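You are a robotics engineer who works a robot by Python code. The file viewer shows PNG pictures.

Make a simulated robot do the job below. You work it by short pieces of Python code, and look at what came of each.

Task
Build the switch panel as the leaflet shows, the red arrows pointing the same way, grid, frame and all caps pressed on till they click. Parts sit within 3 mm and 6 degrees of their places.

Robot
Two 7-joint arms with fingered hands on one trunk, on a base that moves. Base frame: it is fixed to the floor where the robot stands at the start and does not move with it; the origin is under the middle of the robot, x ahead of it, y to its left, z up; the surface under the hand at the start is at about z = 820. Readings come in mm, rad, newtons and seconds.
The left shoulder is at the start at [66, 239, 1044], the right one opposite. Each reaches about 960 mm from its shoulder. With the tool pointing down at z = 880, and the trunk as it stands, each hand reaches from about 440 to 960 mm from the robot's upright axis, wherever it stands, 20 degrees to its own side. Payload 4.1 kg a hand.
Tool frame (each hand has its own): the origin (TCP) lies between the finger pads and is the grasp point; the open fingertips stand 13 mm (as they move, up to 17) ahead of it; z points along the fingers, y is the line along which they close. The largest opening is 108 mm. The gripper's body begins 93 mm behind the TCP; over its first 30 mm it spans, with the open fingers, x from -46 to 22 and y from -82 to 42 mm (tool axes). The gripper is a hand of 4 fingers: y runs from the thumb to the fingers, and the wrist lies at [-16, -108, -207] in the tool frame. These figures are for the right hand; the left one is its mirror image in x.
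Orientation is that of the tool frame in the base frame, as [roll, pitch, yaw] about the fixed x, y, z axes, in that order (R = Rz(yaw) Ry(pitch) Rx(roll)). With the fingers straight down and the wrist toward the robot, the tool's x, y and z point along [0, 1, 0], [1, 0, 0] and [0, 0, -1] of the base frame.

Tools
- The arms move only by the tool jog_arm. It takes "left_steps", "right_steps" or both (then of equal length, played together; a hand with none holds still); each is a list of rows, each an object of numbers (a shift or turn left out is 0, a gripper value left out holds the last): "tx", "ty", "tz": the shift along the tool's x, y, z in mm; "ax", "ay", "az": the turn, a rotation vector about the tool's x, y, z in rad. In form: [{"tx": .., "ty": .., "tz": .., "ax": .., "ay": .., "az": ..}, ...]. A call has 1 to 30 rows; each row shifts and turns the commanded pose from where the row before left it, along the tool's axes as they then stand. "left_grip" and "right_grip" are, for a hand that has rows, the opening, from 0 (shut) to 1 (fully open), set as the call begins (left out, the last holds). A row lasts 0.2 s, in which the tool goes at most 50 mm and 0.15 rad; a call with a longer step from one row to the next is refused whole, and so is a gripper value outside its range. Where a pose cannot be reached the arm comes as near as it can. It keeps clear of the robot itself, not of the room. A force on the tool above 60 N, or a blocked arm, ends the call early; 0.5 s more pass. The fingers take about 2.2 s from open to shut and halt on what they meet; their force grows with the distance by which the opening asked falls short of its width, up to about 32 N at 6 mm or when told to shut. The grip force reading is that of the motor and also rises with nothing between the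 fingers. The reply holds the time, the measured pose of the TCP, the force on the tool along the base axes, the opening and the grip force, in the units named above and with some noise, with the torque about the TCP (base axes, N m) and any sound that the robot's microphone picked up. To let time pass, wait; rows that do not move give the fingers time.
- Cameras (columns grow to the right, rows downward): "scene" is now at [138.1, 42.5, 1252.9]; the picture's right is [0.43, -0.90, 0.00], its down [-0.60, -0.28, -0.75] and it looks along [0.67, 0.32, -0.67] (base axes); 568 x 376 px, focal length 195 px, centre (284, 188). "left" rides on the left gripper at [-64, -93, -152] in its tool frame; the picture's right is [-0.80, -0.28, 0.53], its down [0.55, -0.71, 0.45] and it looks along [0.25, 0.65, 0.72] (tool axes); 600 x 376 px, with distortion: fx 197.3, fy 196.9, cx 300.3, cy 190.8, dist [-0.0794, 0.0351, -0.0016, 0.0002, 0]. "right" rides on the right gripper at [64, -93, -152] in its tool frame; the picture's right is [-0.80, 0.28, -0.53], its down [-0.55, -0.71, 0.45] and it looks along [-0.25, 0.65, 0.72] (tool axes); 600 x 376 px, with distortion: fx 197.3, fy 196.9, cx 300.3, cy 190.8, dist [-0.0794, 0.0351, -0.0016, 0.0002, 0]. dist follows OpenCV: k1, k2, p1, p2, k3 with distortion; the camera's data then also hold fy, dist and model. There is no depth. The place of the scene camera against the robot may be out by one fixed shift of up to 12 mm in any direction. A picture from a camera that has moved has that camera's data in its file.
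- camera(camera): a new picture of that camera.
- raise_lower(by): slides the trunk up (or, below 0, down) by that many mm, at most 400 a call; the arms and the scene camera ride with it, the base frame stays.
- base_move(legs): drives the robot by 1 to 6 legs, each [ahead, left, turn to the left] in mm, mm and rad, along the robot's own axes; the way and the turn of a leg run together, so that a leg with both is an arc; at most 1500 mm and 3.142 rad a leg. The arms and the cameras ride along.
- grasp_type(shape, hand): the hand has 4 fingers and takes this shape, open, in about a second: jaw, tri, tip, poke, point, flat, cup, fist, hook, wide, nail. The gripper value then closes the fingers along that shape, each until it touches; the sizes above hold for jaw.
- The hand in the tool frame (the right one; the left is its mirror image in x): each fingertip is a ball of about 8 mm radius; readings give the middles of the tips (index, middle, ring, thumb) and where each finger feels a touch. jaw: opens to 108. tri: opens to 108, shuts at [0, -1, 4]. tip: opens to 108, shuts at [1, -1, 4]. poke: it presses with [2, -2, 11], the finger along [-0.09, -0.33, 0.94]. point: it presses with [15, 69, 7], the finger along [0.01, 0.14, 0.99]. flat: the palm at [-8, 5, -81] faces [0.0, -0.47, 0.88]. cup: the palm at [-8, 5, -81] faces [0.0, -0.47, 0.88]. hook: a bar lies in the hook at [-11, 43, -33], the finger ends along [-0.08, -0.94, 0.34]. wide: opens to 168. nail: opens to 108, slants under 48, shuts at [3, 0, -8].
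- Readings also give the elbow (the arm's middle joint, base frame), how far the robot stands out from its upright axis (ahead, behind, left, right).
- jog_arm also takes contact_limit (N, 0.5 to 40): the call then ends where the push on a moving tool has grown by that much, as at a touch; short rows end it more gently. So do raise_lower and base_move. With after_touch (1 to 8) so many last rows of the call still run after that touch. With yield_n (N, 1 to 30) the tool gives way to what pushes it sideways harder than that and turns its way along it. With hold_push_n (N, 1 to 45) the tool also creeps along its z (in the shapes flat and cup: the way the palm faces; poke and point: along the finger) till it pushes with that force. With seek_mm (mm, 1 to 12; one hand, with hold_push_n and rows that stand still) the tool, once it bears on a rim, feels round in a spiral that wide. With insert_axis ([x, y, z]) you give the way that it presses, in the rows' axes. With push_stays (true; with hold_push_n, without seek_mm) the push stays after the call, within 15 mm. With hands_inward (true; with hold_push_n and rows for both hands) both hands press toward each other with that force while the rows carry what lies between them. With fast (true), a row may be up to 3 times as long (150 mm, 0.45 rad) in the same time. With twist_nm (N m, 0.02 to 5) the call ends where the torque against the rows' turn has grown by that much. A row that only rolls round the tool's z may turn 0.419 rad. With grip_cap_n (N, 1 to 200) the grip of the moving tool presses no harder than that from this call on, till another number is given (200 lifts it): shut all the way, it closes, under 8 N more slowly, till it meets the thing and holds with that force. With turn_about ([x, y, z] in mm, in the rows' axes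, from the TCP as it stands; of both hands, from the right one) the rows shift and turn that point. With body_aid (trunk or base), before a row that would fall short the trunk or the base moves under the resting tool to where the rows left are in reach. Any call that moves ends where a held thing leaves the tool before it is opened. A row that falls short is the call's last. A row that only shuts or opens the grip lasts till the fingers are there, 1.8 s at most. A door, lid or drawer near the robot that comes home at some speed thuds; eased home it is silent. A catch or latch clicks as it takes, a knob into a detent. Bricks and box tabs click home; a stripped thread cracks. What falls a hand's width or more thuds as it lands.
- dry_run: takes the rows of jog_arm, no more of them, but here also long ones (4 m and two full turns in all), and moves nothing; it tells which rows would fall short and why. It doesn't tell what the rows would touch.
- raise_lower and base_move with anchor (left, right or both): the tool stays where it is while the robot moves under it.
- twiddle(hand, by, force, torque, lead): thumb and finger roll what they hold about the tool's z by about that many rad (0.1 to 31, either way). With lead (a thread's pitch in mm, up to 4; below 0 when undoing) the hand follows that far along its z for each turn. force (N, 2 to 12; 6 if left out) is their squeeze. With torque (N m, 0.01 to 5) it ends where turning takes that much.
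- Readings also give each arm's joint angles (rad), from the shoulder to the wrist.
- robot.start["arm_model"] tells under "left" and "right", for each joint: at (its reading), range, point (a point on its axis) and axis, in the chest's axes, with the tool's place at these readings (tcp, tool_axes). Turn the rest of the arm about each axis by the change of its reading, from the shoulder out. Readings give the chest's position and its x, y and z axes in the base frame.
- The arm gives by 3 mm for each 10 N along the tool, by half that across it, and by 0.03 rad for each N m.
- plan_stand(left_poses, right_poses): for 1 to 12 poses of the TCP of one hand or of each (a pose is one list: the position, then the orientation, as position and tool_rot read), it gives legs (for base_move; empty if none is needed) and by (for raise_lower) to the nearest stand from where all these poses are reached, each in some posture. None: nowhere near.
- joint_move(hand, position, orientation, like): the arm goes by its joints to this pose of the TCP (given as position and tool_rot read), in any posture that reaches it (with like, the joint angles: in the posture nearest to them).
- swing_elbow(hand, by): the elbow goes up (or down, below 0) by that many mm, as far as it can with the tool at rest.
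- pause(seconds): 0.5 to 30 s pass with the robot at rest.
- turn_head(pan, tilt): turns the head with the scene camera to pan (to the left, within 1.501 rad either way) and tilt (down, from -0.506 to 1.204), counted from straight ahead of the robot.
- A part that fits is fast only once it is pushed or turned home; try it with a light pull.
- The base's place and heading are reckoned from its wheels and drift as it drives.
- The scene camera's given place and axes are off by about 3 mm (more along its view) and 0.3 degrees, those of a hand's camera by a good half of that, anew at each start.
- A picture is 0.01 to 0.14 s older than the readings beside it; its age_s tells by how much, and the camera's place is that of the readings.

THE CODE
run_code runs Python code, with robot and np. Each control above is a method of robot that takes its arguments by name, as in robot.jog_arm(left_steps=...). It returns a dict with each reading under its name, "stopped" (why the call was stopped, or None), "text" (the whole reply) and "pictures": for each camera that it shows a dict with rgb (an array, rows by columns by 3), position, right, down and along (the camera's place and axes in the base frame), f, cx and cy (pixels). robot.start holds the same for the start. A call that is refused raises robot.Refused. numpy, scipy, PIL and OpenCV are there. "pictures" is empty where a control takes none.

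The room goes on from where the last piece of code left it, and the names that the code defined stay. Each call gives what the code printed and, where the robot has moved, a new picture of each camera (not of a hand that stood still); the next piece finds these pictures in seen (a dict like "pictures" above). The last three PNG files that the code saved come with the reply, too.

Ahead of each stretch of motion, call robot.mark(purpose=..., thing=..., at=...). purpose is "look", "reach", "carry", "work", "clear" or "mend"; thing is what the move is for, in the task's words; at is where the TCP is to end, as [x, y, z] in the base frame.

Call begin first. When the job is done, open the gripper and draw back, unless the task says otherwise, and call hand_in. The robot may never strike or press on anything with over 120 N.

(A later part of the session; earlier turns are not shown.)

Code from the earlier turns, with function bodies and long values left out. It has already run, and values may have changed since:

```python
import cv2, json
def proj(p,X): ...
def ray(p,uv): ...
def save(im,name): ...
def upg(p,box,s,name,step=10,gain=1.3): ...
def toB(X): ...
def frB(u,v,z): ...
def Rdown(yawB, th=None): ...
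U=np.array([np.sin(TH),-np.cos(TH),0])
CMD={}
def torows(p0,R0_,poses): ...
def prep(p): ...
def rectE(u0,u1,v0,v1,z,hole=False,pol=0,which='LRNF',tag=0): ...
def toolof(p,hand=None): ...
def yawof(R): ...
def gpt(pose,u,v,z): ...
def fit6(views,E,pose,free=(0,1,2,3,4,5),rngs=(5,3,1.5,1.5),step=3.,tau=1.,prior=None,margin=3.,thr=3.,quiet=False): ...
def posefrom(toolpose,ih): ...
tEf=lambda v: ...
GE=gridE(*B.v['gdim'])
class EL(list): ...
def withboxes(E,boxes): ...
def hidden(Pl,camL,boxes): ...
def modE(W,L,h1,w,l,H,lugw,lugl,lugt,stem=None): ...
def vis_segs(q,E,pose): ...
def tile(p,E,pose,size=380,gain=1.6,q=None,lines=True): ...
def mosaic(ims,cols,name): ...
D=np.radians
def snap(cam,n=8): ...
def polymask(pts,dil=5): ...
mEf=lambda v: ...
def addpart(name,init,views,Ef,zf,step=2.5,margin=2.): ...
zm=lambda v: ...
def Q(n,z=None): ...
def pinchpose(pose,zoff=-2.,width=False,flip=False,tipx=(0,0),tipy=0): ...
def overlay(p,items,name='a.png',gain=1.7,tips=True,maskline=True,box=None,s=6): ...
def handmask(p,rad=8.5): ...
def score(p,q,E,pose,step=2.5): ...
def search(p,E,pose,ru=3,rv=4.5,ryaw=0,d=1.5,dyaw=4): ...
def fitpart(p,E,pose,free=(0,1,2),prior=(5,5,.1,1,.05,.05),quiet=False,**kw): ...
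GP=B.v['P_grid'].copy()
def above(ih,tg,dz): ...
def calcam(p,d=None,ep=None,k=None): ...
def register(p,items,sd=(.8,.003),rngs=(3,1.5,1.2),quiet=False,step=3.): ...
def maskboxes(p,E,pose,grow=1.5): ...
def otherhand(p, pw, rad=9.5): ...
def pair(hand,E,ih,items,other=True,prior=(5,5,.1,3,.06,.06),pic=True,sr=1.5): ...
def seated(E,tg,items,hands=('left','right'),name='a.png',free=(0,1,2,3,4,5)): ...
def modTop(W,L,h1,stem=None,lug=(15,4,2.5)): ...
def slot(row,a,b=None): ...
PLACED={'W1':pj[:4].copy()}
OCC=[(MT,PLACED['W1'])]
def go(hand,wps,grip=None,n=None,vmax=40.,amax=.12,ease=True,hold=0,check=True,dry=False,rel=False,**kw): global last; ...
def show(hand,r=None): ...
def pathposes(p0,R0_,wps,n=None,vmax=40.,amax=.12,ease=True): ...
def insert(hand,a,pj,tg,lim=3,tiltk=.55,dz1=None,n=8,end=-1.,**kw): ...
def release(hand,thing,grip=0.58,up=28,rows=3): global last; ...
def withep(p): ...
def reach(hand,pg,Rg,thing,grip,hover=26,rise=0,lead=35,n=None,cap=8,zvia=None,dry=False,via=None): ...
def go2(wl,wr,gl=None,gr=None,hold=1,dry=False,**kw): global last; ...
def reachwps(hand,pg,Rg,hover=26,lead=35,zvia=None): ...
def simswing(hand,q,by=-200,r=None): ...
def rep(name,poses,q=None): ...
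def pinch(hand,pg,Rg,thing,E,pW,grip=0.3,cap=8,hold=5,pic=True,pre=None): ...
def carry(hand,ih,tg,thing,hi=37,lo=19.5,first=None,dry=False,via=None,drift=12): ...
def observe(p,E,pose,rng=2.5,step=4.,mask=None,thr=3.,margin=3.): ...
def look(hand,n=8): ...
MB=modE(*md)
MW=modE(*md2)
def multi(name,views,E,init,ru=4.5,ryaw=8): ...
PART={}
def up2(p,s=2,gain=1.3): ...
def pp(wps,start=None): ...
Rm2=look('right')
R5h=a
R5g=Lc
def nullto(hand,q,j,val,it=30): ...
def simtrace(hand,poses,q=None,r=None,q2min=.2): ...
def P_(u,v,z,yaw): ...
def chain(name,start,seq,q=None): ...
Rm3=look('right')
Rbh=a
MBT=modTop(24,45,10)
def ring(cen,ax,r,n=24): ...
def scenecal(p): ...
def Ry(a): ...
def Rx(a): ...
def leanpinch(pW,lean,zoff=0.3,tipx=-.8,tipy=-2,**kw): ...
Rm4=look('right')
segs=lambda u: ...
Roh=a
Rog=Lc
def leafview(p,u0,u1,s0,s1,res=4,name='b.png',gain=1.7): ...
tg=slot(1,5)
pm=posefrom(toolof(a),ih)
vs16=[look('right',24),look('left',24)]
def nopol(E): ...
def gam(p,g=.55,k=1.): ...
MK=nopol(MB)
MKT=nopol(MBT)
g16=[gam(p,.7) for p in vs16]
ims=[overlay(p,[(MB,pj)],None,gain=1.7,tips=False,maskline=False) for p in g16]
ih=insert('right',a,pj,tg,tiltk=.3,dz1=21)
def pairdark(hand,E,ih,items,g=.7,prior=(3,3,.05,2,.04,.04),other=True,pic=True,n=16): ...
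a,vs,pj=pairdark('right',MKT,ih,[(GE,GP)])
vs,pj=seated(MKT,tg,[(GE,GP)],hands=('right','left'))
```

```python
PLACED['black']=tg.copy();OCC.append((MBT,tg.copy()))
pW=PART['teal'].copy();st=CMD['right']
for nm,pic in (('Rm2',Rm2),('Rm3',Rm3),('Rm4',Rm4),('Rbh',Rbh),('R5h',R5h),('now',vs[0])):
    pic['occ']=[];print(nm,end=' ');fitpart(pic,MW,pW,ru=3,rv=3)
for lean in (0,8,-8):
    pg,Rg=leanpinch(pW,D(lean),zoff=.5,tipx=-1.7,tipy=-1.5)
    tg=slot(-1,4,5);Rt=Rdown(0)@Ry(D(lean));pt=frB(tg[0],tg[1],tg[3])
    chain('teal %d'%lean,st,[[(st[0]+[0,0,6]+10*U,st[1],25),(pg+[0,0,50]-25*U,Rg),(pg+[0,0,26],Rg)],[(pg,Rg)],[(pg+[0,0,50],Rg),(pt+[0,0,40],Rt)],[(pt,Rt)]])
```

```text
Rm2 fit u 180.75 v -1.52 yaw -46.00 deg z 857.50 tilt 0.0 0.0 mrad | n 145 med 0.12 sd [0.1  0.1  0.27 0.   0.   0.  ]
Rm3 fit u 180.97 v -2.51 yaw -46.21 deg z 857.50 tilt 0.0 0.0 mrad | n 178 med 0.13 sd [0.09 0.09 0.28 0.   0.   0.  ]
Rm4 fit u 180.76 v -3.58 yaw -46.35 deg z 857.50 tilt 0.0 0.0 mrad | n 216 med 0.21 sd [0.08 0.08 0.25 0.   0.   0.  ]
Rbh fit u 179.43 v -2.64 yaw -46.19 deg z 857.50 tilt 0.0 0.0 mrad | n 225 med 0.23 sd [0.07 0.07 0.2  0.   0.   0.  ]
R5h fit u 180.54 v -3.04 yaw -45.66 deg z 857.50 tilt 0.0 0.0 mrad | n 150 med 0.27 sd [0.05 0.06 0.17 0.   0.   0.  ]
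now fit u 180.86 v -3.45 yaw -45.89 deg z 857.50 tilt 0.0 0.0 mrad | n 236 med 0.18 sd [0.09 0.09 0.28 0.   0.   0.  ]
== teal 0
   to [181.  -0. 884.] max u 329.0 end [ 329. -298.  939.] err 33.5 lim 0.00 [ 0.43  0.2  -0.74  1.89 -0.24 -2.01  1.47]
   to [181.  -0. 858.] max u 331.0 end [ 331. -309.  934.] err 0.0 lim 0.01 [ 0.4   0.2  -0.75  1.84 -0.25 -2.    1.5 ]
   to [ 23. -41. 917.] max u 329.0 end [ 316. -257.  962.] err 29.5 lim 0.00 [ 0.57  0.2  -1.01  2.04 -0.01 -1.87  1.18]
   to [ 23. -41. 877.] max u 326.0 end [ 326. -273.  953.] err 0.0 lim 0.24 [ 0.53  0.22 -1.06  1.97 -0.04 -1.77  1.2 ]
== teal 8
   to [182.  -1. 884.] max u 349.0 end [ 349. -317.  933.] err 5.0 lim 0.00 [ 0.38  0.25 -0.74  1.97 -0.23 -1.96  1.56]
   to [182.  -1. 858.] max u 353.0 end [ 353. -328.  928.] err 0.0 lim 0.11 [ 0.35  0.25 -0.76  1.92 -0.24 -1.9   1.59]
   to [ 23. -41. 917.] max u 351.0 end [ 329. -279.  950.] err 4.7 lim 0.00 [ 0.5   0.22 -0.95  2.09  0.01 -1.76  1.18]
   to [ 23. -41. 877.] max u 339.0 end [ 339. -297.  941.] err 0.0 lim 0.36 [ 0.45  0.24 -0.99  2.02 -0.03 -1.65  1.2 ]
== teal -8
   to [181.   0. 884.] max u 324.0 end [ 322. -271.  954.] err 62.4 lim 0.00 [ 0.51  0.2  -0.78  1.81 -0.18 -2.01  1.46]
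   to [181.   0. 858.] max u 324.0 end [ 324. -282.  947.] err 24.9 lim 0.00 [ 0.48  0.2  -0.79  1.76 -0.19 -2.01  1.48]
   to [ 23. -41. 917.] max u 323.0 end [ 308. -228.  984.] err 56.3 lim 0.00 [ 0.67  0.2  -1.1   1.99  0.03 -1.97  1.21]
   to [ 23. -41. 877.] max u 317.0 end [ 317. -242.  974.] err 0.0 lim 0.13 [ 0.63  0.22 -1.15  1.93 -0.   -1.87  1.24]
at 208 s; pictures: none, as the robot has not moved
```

```python
pW=np.array([180.6,-2.8,D(-46.05),857.5])
for lean in (12,16):
    pg,Rg=leanpinch(pW,D(lean),zoff=.5,tipx=-1.7,tipy=-1.5)
    Rt=Rdown(0)@Ry(D(lean));pt=frB(tg[0],tg[1],tg[3])
    chain('teal %d'%lean,st,[[(st[0]+[0,0,6]+10*U,st[1],25),(pg+[0,0,50]-25*U,Rg),(pg+[0,0,26],Rg)],[(pg,Rg)],[(pg+[0,0,45]+[0,0,0],Rg),(pt+[0,0,40],Rt)],[(pt,Rt)]])
pg,Rg=leanpinch(pW,D(14),zoff=.5,tipx=-1.7,tipy=-1.5)
poses=reach('right',pg,Rg,'teal socket',0.58,rise=5,zvia=46,lead=25,dry=True)
print(np.array([np.r_[toB(p),np.degrees(yawof(R))] for p,R in poses]).round())
r=robot.dry_run(right_steps=torows(*CMD['right'],poses));print(r['text'][:600])
```

```text
== teal 12
   to [181.  -1. 884.] max u 356.0 end [ 356. -329.  928.] err 0.0 lim 0.04 [ 0.34  0.26 -0.74  2.   -0.25 -1.9   1.59]
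   to [181.  -1. 858.] max u 360.0 end [ 360. -341.  924.] err 0.0 lim 0.17 [ 0.31  0.27 -0.76  1.96 -0.26 -1.83  1.62]
   to [ 23. -41. 917.] max u 357.0 end [ 341. -286.  948.] err 0.0 lim 0.07 [ 0.48  0.25 -0.94  2.11  0.03 -1.7   1.22]
   to [ 23. -41. 877.] max u 350.0 end [ 350. -303.  939.] err 0.0 lim 0.42 [ 0.43  0.27 -0.97  2.04 -0.01 -1.58  1.23]
== teal 16
   to [181.  -1. 884.] max u 362.0 end [ 362. -343.  924.] err 0.0 lim 0.10 [ 0.31  0.27 -0.73  2.03 -0.27 -1.83  1.61]
   to [181.  -1. 858.] max u 365.0 end [ 365. -355.  920.] err 0.0 lim 0.24 [ 0.28  0.28 -0.75  1.98 -0.28 -1.76  1.64]
   to [ 23. -41. 917.] max u 363.0 end [ 351. -295.  944.] err 0.0 lim 0.13 [ 0.45  0.27 -0.92  2.13  0.05 -1.63  1.23]
   to [ 23. -41. 877.] max u 359.0 end [ 359. -313.  936.] err 0.0 lim 0.45 [ 0.4   0.28 -0.95  2.06  0.01 -1.52  1.24]
right sim: err 0.0 limit margin 0.08 q [ 0.33  0.27 -0.73  2.02 -0.26 -1.87  1.6 ] elbow [ 359. -336.  926.] hand[R,L,shelf,table,leaf] [258. 487. 196.   0. 169.] elb [181. 863. 463. 156. 504.] rows 13
[[ 40.  32. 915.  -1.]
 [ 54.  28. 913.  -7.]
 [ 70.  25. 912. -13.]
 [ 86.  21. 910. -19.]
 [102.  17. 909. -25.]
 [118.  13. 908. -31.]
 [134.  10. 906. -37.]
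 [150.   6. 905. -44.]
 [168.   2. 901. -46.]
 [181.  -1. 894. -46.]
 [181.  -1. 887. -46.]
 [181.  -1. 884. -46.]
 [181.  -1. 884. -46.]]
every row is in reach
right fingertips at the last pose, as now bent (base frame): [[600.0, 87.0, 879.0], [552.0, 87.0, 930.0], [540.0, 71.0, 935.0], [528.0, 120.0, 879.0]]
at 208 s; pictures: scene
```

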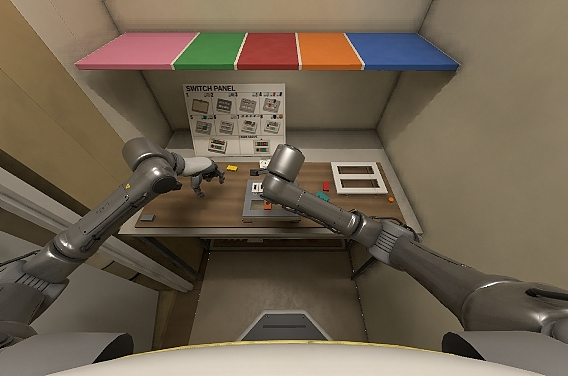

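```python
reach('right',pg,Rg,'teal socket',0.58,rise=5,zvia=46,lead=25)
a=look('right');pW2=fitpart(a,MW,pW,ru=3,rv=3)[:4];overlay(a,[(MW,pW2)]);Rth=a
```

```text
right sim: err 0.0 limit margin 0.08 q [ 0.33  0.27 -0.73  2.02 -0.26 -1.87  1.6 ] elbow [ 359. -336.  926.] hand[R,L,shelf,table,leaf] [258. 487. 196.   0. 169.] elb [181. 863. 463. 156. 504.] rows 13
right t 210.6 | B [181.97  -2.06 882.61] yaw -45.88 lean [-171.  175.] F [ 0.1 -0.3 -0.7] Tq [-0.01 -0.02  0.01] w 65.2 gf 0.1
    q [0.312, 0.262, -0.724, 2.023, -0.267, -1.855, 1.587] elb [ 354. -343.  919.] tips [[-0.1, 38.8, 4.0], [-4.2, -39.5, 2.3]]
    meas-cmd [ 0.76 -0.79 -1.68] [ 1.  3. -3.]
fit u 181.38 v -2.77 yaw -46.02 deg z 857.50 tilt 0.0 0.0 mrad | n 138 med 0.11 sd [0.08 0.08 0.27 0.   0.   0.  ]
at 211 s; pictures: scene, right, a.png
```

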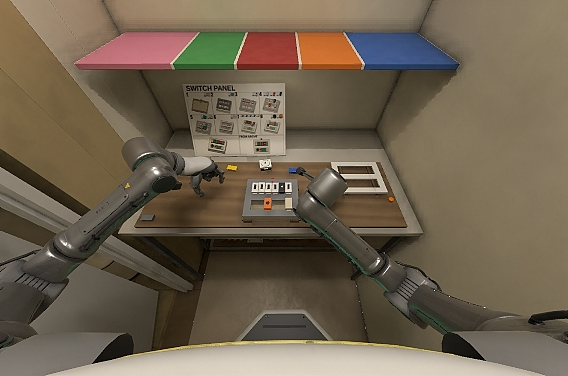

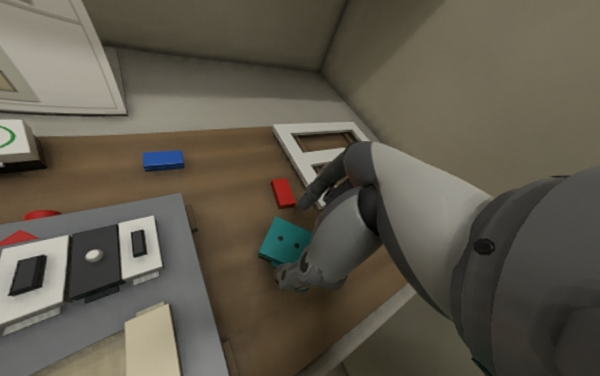

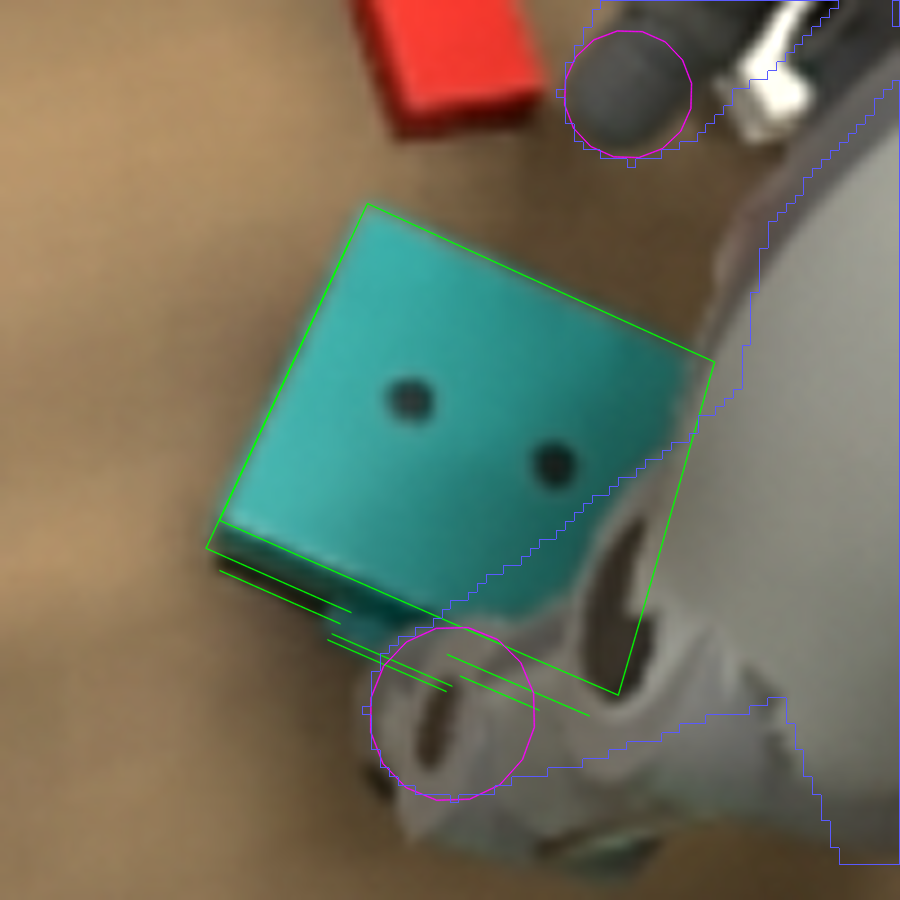

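```python
pW=pW2
pg,Rg=leanpinch(pW,D(14),zoff=.8,tipx=-1.5,tipy=-1.5)
Lc,ih=pinch('right',pg,Rg,'teal socket',MW,pW,grip=0.3);Rtg=Lc
tg=slot(-1,4,5);print(tg,np.degrees(yawof(above(ih,tg,0)[1])))
poses=carry('right',ih,tg,'teal socket',first=48,drift=2,dry=True,lo=26.5,hi=39)
print(np.array([np.r_[toB(p),np.degrees(yawof(R))] for p,R in poses]).round())
```

```text
right t 212.0 | B [182.67   0.03 858.53] yaw -46.34 lean [-166.  176.] F [-0.2  0.1 -0.2] Tq [0.04 0.02 0.  ] w 65.2 gf 0.1
    q [0.284, 0.26, -0.737, 1.969, -0.284, -1.791, 1.614] elb [ 359. -354.  918.] tips [[-0.1, 38.8, 4.0], [-4.2, -39.5, 2.3]]
    meas-cmd [ 0.88  1.04 -0.35] [-1.  2.  3.]
right t 214.3 | B [182.26  -1.76 859.8 ] yaw -46.34 lean [-167.  177.] F [ 1.7 -0.5  3.6] Tq [ 0.01 -0.04 -0.06] w 39.7 gf 7.9
    q [0.286, 0.262, -0.735, 1.972, -0.286, -1.794, 1.613] elb [ 359. -354.  918.] tips [[1.2, 24.8, 4.2], [-3.4, -31.4, 3.6]]
   >> right_mean force: [0.61, -0.65, 2.42]
   >> right_touch: [[0.4, 22.1, 5.9], -, -, [-3.5, -25.4, 4.7]]
    meas-cmd [ 0.03 -1.27  1.1 ] [-2.  3.  2.]
fit u 181.21 v -3.45 yaw -45.64 deg z 857.50 tilt 0.0 0.0 mrad | n 110 med 0.10 sd [0.09 0.09 0.28 0.   0.   0.  ]
in hand [-1.04 -1.93  2.11]
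[ 22.67 -40.65  -0.   876.62] -0.7269826007242832
right sim: err 0.0 limit margin 0.09 q [ 0.44  0.25 -0.92  2.1   0.01 -1.64  1.21] elbow [ 341. -300.  938.] hand[R,L,shelf,table,leaf] [257. 508. 228.   0. 180.] elb [182. 886. 538. 183. 538.] rows 15
[[182.  -1. 865. -46.]
 [181.  -1. 883. -46.]
 [180.  -2. 904. -46.]
 [164.  -5. 909. -41.]
 [145. -10. 911. -34.]
 [126. -14. 913. -28.]
 [107. -19. 915. -21.]
 [ 88. -23. 917. -15.]
 [ 69. -28. 919.  -8.]
 [ 50. -32. 922.  -2.]
 [ 31. -37. 919.  -1.]
 [ 22. -39. 914.  -1.]
 [ 22. -39. 908.  -1.]
 [ 22. -39. 905.  -1.]
 [ 22. -39. 905.  -1.]]
at 214 s; pictures: scene, right, a.png
```

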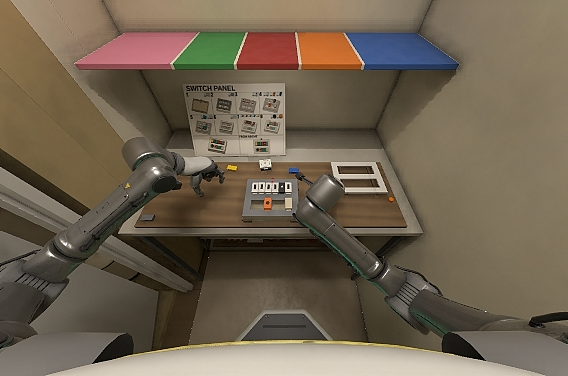

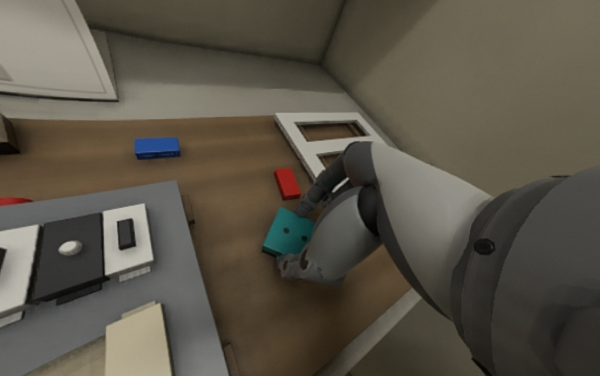

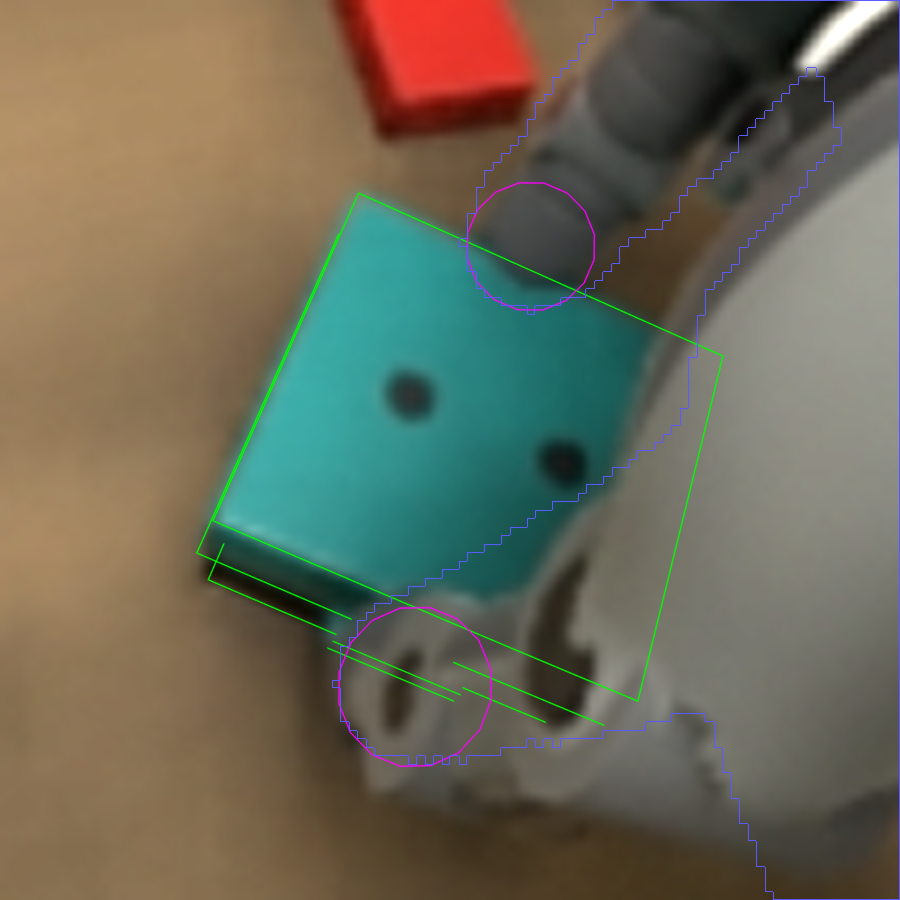

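```python
carry('right',ih,tg,'teal socket',first=48,drift=2,lo=26.5,hi=39)
MWn=nopol(MW);MWT=modTop(49,45,10);MWTn=nopol(MWT)
a,vs,pj=pairdark('right',MWn,ih,[(GE,GP)],g=.9,prior=(4,4,.08,3,.06,.06));print(tg)
```

```text
right sim: err 0.0 limit margin 0.09 q [ 0.44  0.25 -0.92  2.1   0.01 -1.64  1.21] elbow [ 341. -300.  938.] hand[R,L,shelf,table,leaf] [257. 508. 228.   0. 180.] elb [182. 886. 538. 183. 538.] rows 15
right t 217.8 | B [ 21.47 -38.94 905.28] yaw -0.77 lean [-245.    1.] F [-0.3  0.3 -0.7] Tq [-0.03  0.02 -0.01] w 38.2 gf 3.2
    q [0.436, 0.253, -0.923, 2.098, 0.014, -1.63, 1.22] elb [ 343. -301.  940.] tips [[-0.5, 23.4, 4.4], [-3.3, -31.9, 3.2]]
   >> right_touch: [[0.5, 20.2, 6.4], -, -, [-2.7, -26.2, 3.9]]
    meas-cmd [-0.72 -0.22 -0.14] [4. 2. 2.]
reg right [ 0.38  1.36 -0.14] [-0.97  1.34 -0.59] n 211 med 0.10
reg left [ 0.73 -0.35 -0.62] [-2.66  1.36  0.13] n 224 med 0.11
pred [ 21.94 -40.88  -0.   902.98  -0.    -0.  ]
fit u 21.32 v -41.52 yaw -0.28 deg z 903.07 tilt -14.1 -9.1 mrad | n 235 med 0.21 sd [0.09 0.14 0.38 0.11 3.87 7.93]
[ 22.67 -40.65  -0.   876.62]
at 218 s; pictures: scene, right, a.png
```

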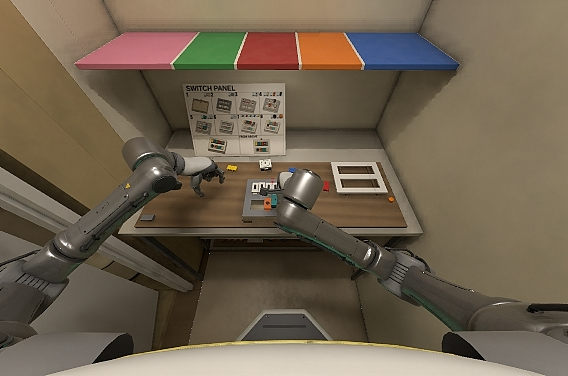

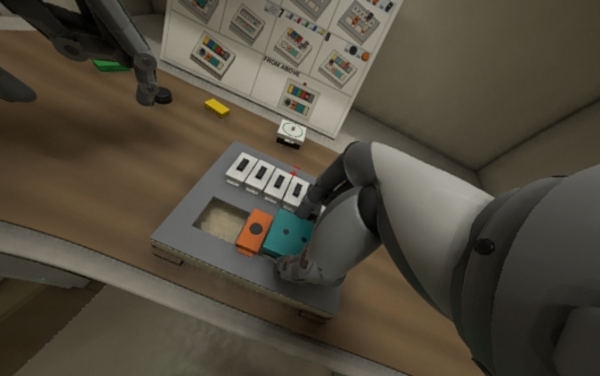

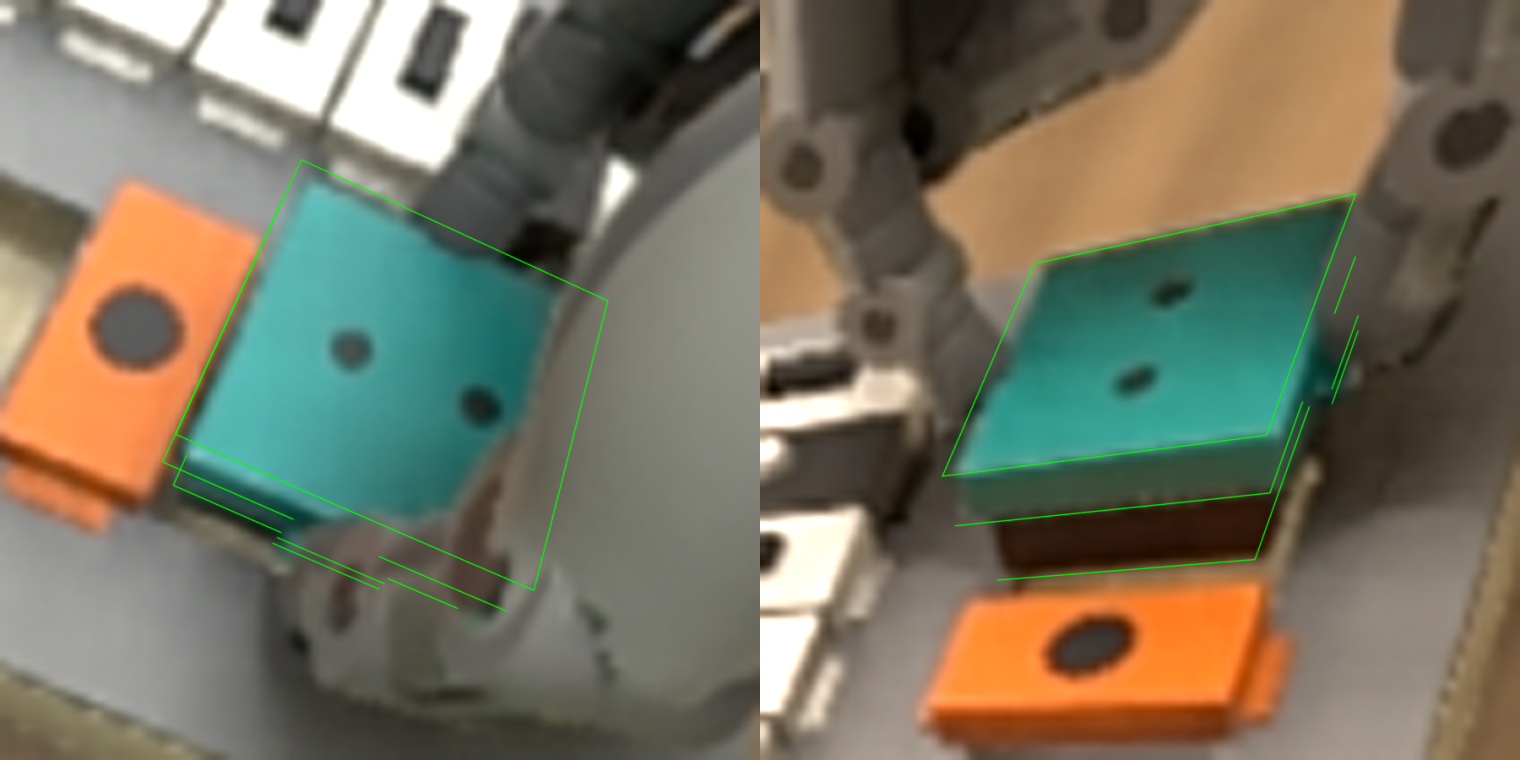

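```python
gs=[gam(p,.9) for p in vs]
best=[]
for dv in (-4,-3,-2,-1,0):
  for du in (-1,0,1,2):
    ps=pj.copy();ps[1]+=dv;ps[0]+=du;best.append((sum(score(p,calcam(p),MWn,ps) for p in gs),du,dv,ps))
best.sort(key=lambda x:-x[0]);print([(round(b[0]),b[1],b[2]) for b in best[:8]])
pj=fit6(gs,MWn,best[0][3],rngs=(2.2,1.6,1.2,1.1),step=1.5,margin=1.5,tau=0,prior=(4,4,.08,3,.06,.06),thr=1.2)
ims=[overlay(p,[(MWn,pj)],None,gain=1.6,tips=False,maskline=False) for p in gs]
save(np.hstack([cv2.resize(i,(760,760),interpolation=cv2.INTER_AREA) for i in ims]),'a.png')
```

```text
[(2969, 0, -2), (2413, 0, -1), (2370, 0, -3), (2249, 0, -4), (2153, 1, -2), (2071, 0, 0), (2064, -1, -2), (1821, 2, -2)]
fit u 21.35 v -43.53 yaw -0.45 deg z 903.07 tilt -14.6 -11.8 mrad | n 274 med 0.17 sd [0.08 0.09 0.26 0.11 3.86 5.93]
at 218 s; pictures: a.png
```

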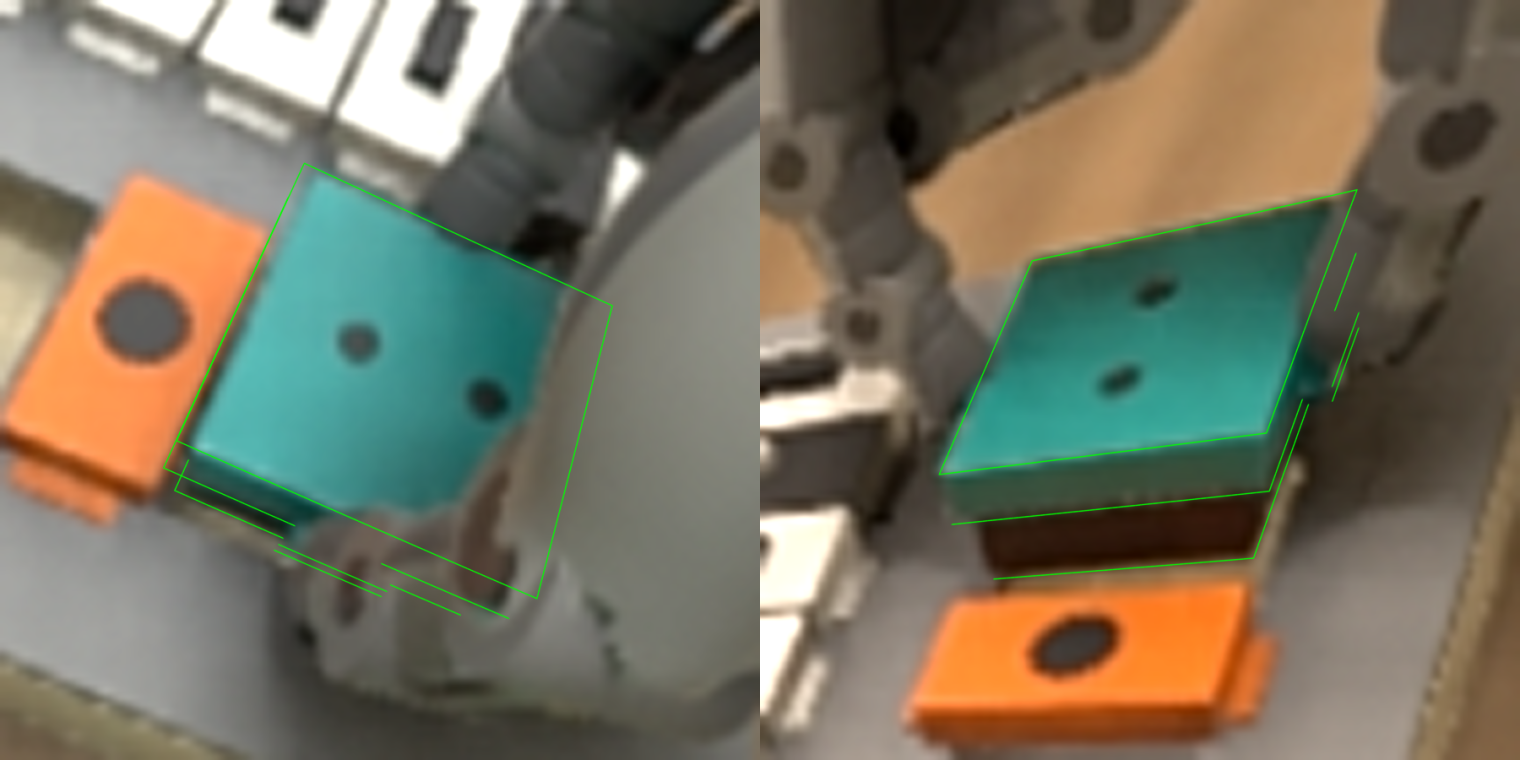

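```python
def chan(p,w,off=0,k=3.):
    q={k_:v for k_,v in p.items() if k_!='spl'};f=np.clip((p['rgbf']@np.array(w,float)+off)*k,0,255);f=np.repeat(f[...,None],3,2).astype(np.float32)
    q['rgbf']=f;q['rgb']=np.clip(f+.5,0,255).astype(np.uint8);prep(q);return q
cs=[chan(p,(-1,.5,.5),0,2.5) for p in vs]
Etop=withboxes(rectE(-24.5,24.5,-22.5,22.5,0),MWT.boxes)
ps=pj.copy();ps[0]+=1.5;ps[3]-=1
pj2=fit6(cs,Etop,ps,rngs=(2.2,1.6,1.2,1.1),step=1.5,margin=1.5,tau=0,prior=(4,4,.08,3,.02,.02),thr=1.2)
ims=[overlay(p,[(MWn,pj2)],None,gain=1.2,tips=False,maskline=False) for p in cs+gs]
ims=[cv2.resize(i,(600,600),interpolation=cv2.INTER_AREA) for i in ims];mosaic(ims,2,'a.png')
```

```text
fit u 23.21 v -42.63 yaw 0.21 deg z 900.64 tilt -39.7 3.4 mrad | n 142 med 0.10 sd [0.1  0.12 0.3  0.13 4.05 6.1 ]
at 218 s; pictures: a.png
```

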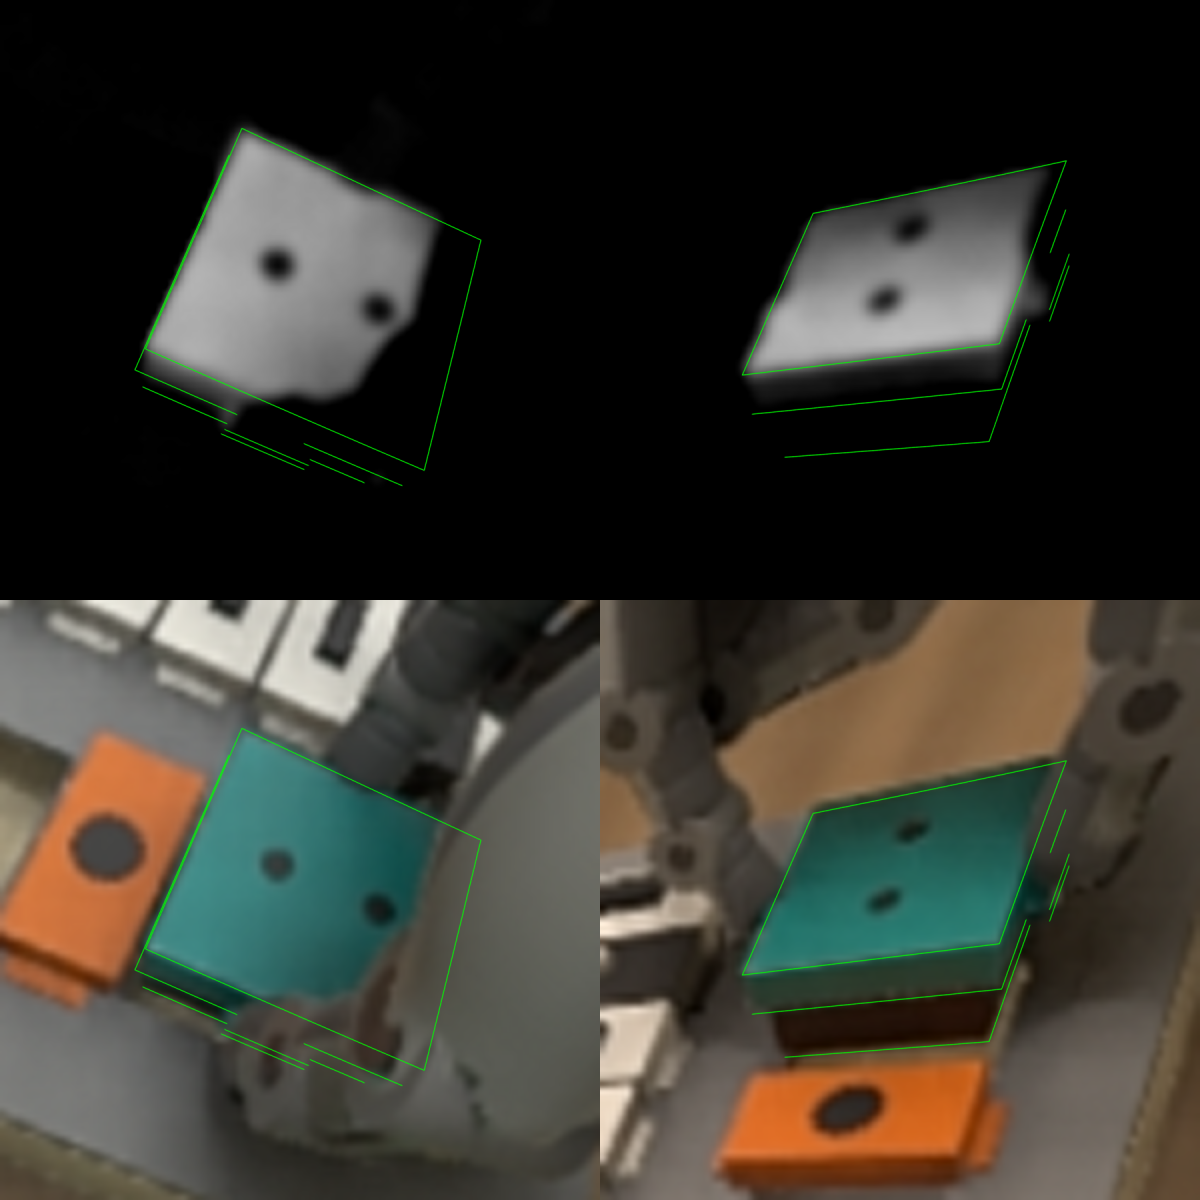

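```python
def blob(p,c0,r=4,dark=True,img=None):
    g=(p['rgbf'][...,1] if img is None else img).astype(float);c0=np.array(c0,float)
    for it in range(4):
        x0,y0=np.round(c0).astype(int);R_=int(r+3);ys,xs=np.mgrid[y0-R_:y0+R_+1,x0-R_:x0+R_+1];w=g[ys,xs];d=np.hypot(xs-c0[0],ys-c0[1])
        rg=(d>r)&(d<=r+1.6);A=np.c_[np.ones(rg.sum()),xs[rg]-x0,ys[rg]-y0];co=np.linalg.lstsq(A,w[rg],rcond=None)[0];bg=co[0]+co[1]*(xs-x0)+co[2]*(ys-y0)
        m=(1-w/bg if dark else w/bg-1)*(d<=r);m=np.clip(m-.15*m.max(),0,None);c0=np.array([(m*xs).sum(),(m*ys).sum()])/m.sum()
    return c0
def tri2(views,pts):
    A=np.zeros((3,3));b=np.zeros(3)
    for p,c_ in zip(views,pts):
        q=calcam(p);d=np.ravel(ray(q,c_));d/=np.linalg.norm(d);M=np.eye(3)-np.outer(d,d);A+=M;b+=M@q['position']
    X=np.linalg.solve(A,b);return X,[np.round(proj(calcam(p),X)-c_,2) for p,c_ in zip(views,pts)]
Ds=[]
for du in (-9.5,9.5):
    X=gpt(pj2,du,0,0);pts=[blob(p,proj(calcam(p),X),3.6) for p in vs];X,e=tri2(vs,pts);print(toB(X),e);Ds.append(toB(X))
print((Ds[0]+Ds[1])/2,Ds[1]-Ds[0])
```

```text
[ 13.54 -42.88 902.21] [array([ 0.01, -0.02]), array([0.02, 0.01])]
[ 32.61 -42.96 902.14] [array([ 0.01, -0.01]), array([0.01, 0.  ])]
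[ 23.08 -42.92 902.18] [19.07 -0.07 -0.07]
at 218 s; pictures: none, as the robot has not moved
```

```python
pj=np.array([23.05,-42.9,D(-.15),902.0,-.006,-.004])
ih=insert('right',a,pj,tg,tiltk=1,dz1=21.5)
def regviews(hand,E,pm,items,n=12,other=True):
    oh='right' if hand=='left' else 'left'
    a=look(hand,n);vs=[a]
    if callable(pm): pm=pm(a)
    if other:
        b=look(oh,n);b['mask']=b['mask']|otherhand(b,a);vs.append(b)
    for p in vs:
        m0=p['mask'];p['mask']=m0|maskboxes(p,E,pm,2.5)
        for E_,ps in OCC: p['mask']=p['mask']|maskboxes(p,E_,ps,1)
        register(p,items);p['mask']=m0
    return vs,pm
def dots(vs,pm,offs=((-9.5,0,0),(9.5,0,0)),r=3.6):
    Ds=[]
    for o in offs:
        X=gpt(pm,*o);pts=[blob(p,proj(calcam(p),X),r) for p in vs];X,e=tri2(vs,pts);print(toB(X),e);Ds.append(toB(X))
    print('mean',np.mean(Ds,0));return np.array(Ds)
def showfit(vs,items,name='a.png',g=.85,gain=1.7,tips=False,size=760):
    ims=[overlay(gam(p,g),items,None,gain=gain,tips=tips and p is vs[0],maskline=False) for p in vs]
    save(np.hstack([cv2.resize(i,(size,size),interpolation=cv2.INTER_AREA) for i in ims]),name)
vs,pm=regviews('right',MWT,lambda a:posefrom(toolof(a),ih),[(GE,GP)]);print(pm,tg)
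dots(vs,pm);showfit(vs,[(MWT,pm)])
```

```text
right t 221.0 | B [ 21.83 -35.66 880.31] yaw -0.52 lean [-235.    4.] F [ 0.   0.3 -0.1] Tq [-0.04 -0.04  0.01] w 40.0 gf 5.1
    q [0.412, 0.258, -0.941, 2.046, -0.009, -1.562, 1.218] elb [ 347. -310.  934.] tips [[-0.5, 23.4, 4.4], [-3.3, -31.9, 3.2]]
   >> right_touch: [[0.2, 20.5, 5.2], -, -, [-3.1, -27.4, 3.9]]
   >> stopped in row 12 (right hand): the force on the tool changed by as much as was asked; the commanded pose now lies on the row's line, as far along as the tool got
reg right [-0.14  1.27 -0.94] [-0.53 -1.49 -0.21] n 211 med 0.08
reg left [ 0.79 -0.32 -0.38] [-2.47  1.33  0.28] n 237 med 0.11
[ 23.46 -39.6    0.   877.04   0.    -0.  ] [ 22.67 -40.65  -0.   876.62]
[ 12.68 -40.92 878.11] [array([ 0.03, -0.04]), array([0.04, 0.01])]
[ 31.79 -40.64 878.38] [array([ 0.01, -0.01]), array([0.01, 0.  ])]
mean [ 22.24 -40.78 878.24]
at 221 s; pictures: scene, right, a.png
```

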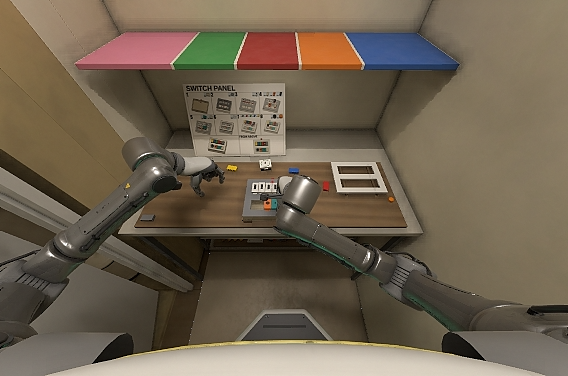

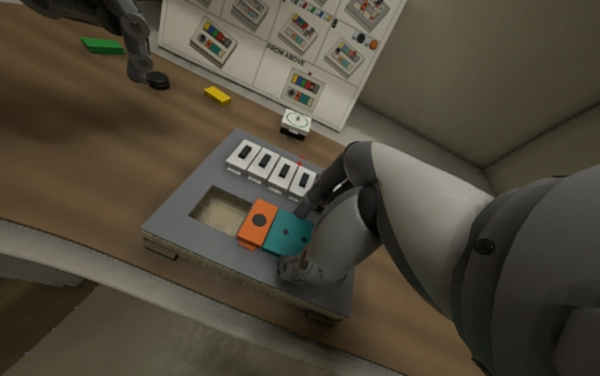

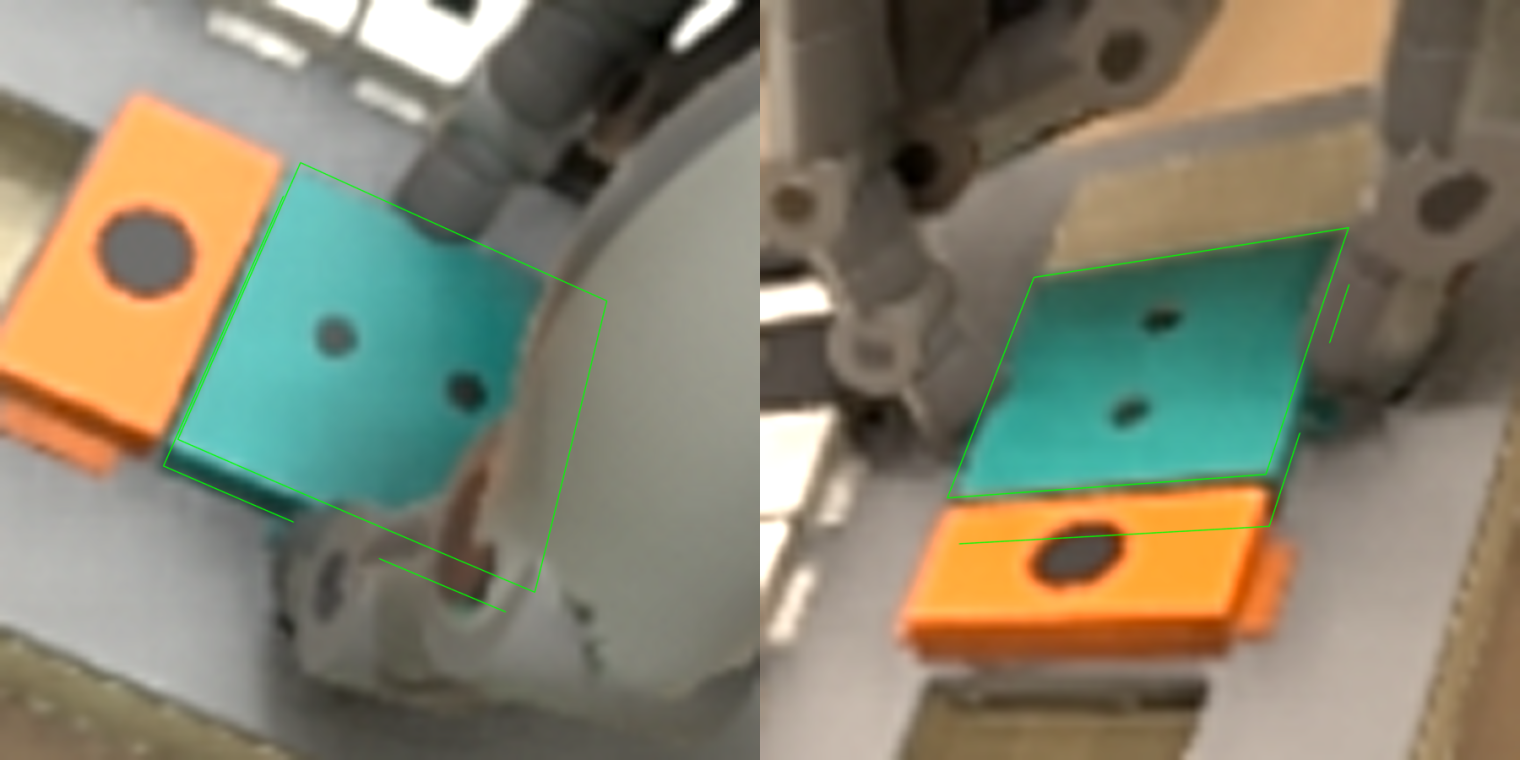

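```python
release('right','teal socket',grip=0.47,up=30)
vs,pm=regviews('right',MWT,tg,[(GE,GP)]);print(tg)
Ds=dots(vs,tg);showfit(vs,[(MWT,tg)])
```

```text
right t 223.3 | B [ 29.72 -37.58 910.91] yaw -0.47 lean [-237.    6.] F [-0.3 -1.3  0. ] Tq [-0.03  0.    0.01] w 51.7 gf 0.1
    q [0.436, 0.258, -0.908, 2.114, 0.021, -1.642, 1.199] elb [ 346. -303.  941.] tips [[-0.7, 31.9, 3.7], [-2.7, -33.9, 3.7]]
reg right [-0.58  0.94  0.13] [-2.85 -1.8   0.55] n 207 med 0.10
reg left [ 0.65 -0.46 -0.54] [-2.37  1.55  1.01] n 254 med 0.11
[ 22.67 -40.65  -0.   876.62]
[ 13.12 -40.55 877.09] [array([ 0.01, -0.01]), array([0.01, 0.  ])]
[ 32.42 -40.44 876.7 ] [array([ 0.03, -0.06]), array([0.05, 0.01])]
mean [ 22.77 -40.49 876.9 ]
at 223 s; pictures: scene, right, a.png
```

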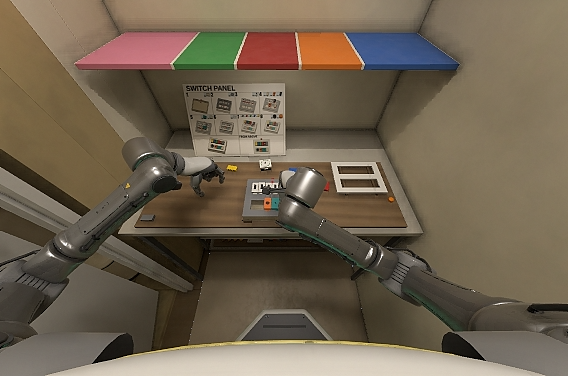

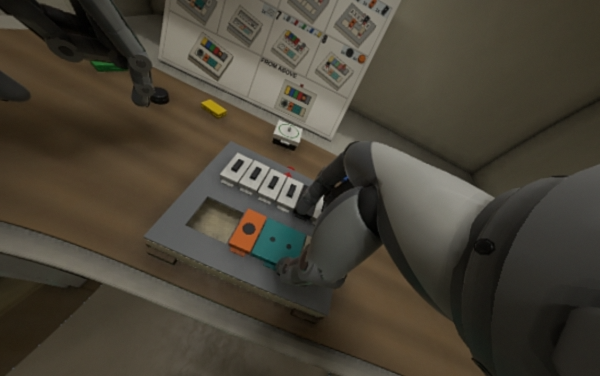

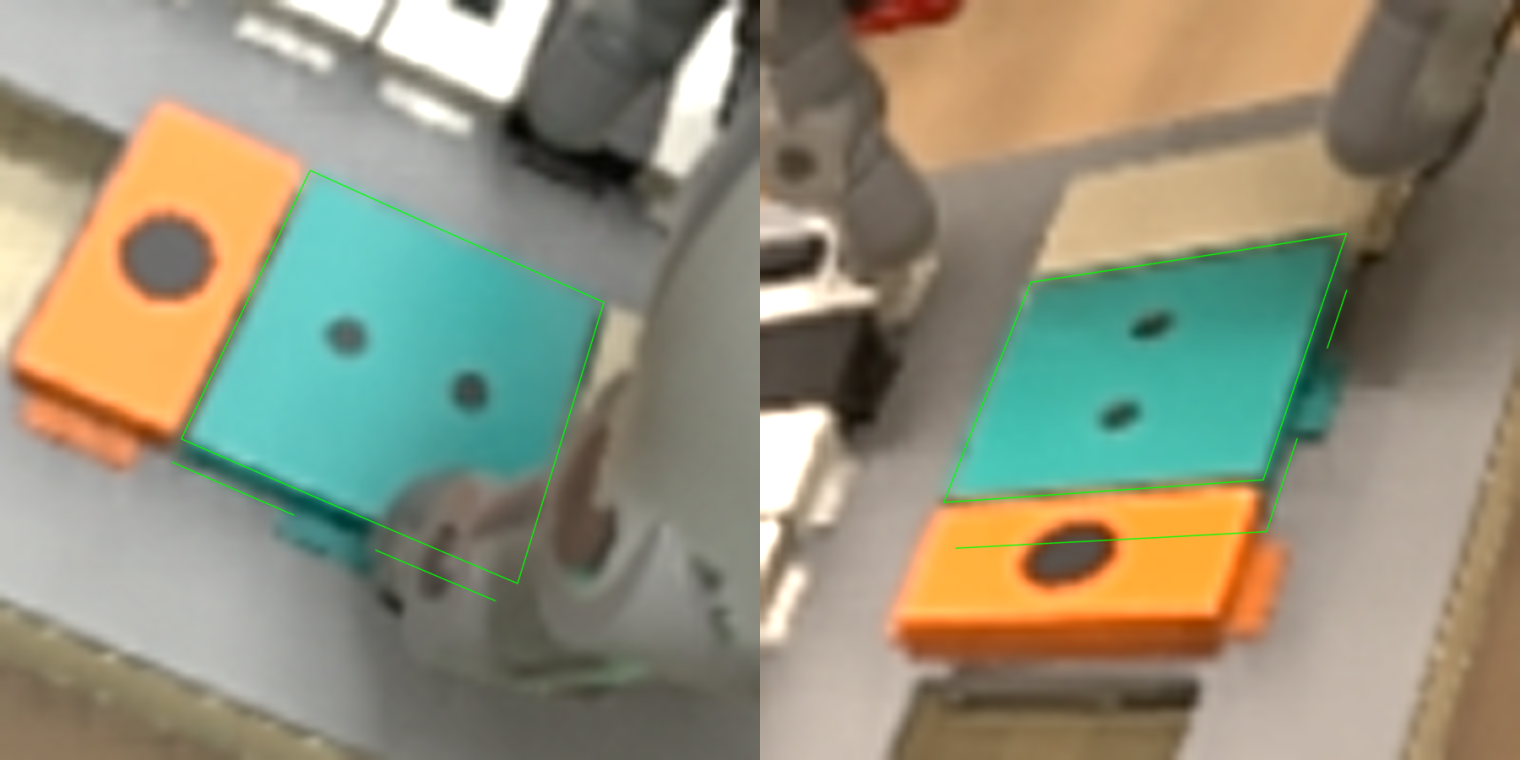

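```python
PLACED['teal']=np.array([22.77,-40.5,D(.3),876.6]);OCC.append((MWT,PLACED['teal'].copy()))
upg(Rog,(35,0,300,185),5.4,'a.png',gain=1.7)
upg(R5g,(170,55,345,205),7,'b.png',gain=1.7)
upg(Roh,(55,20,310,215),5.4,'c.png',gain=1.7)
```

```text
at 223 s; pictures: a.png, b.png, c.png
```

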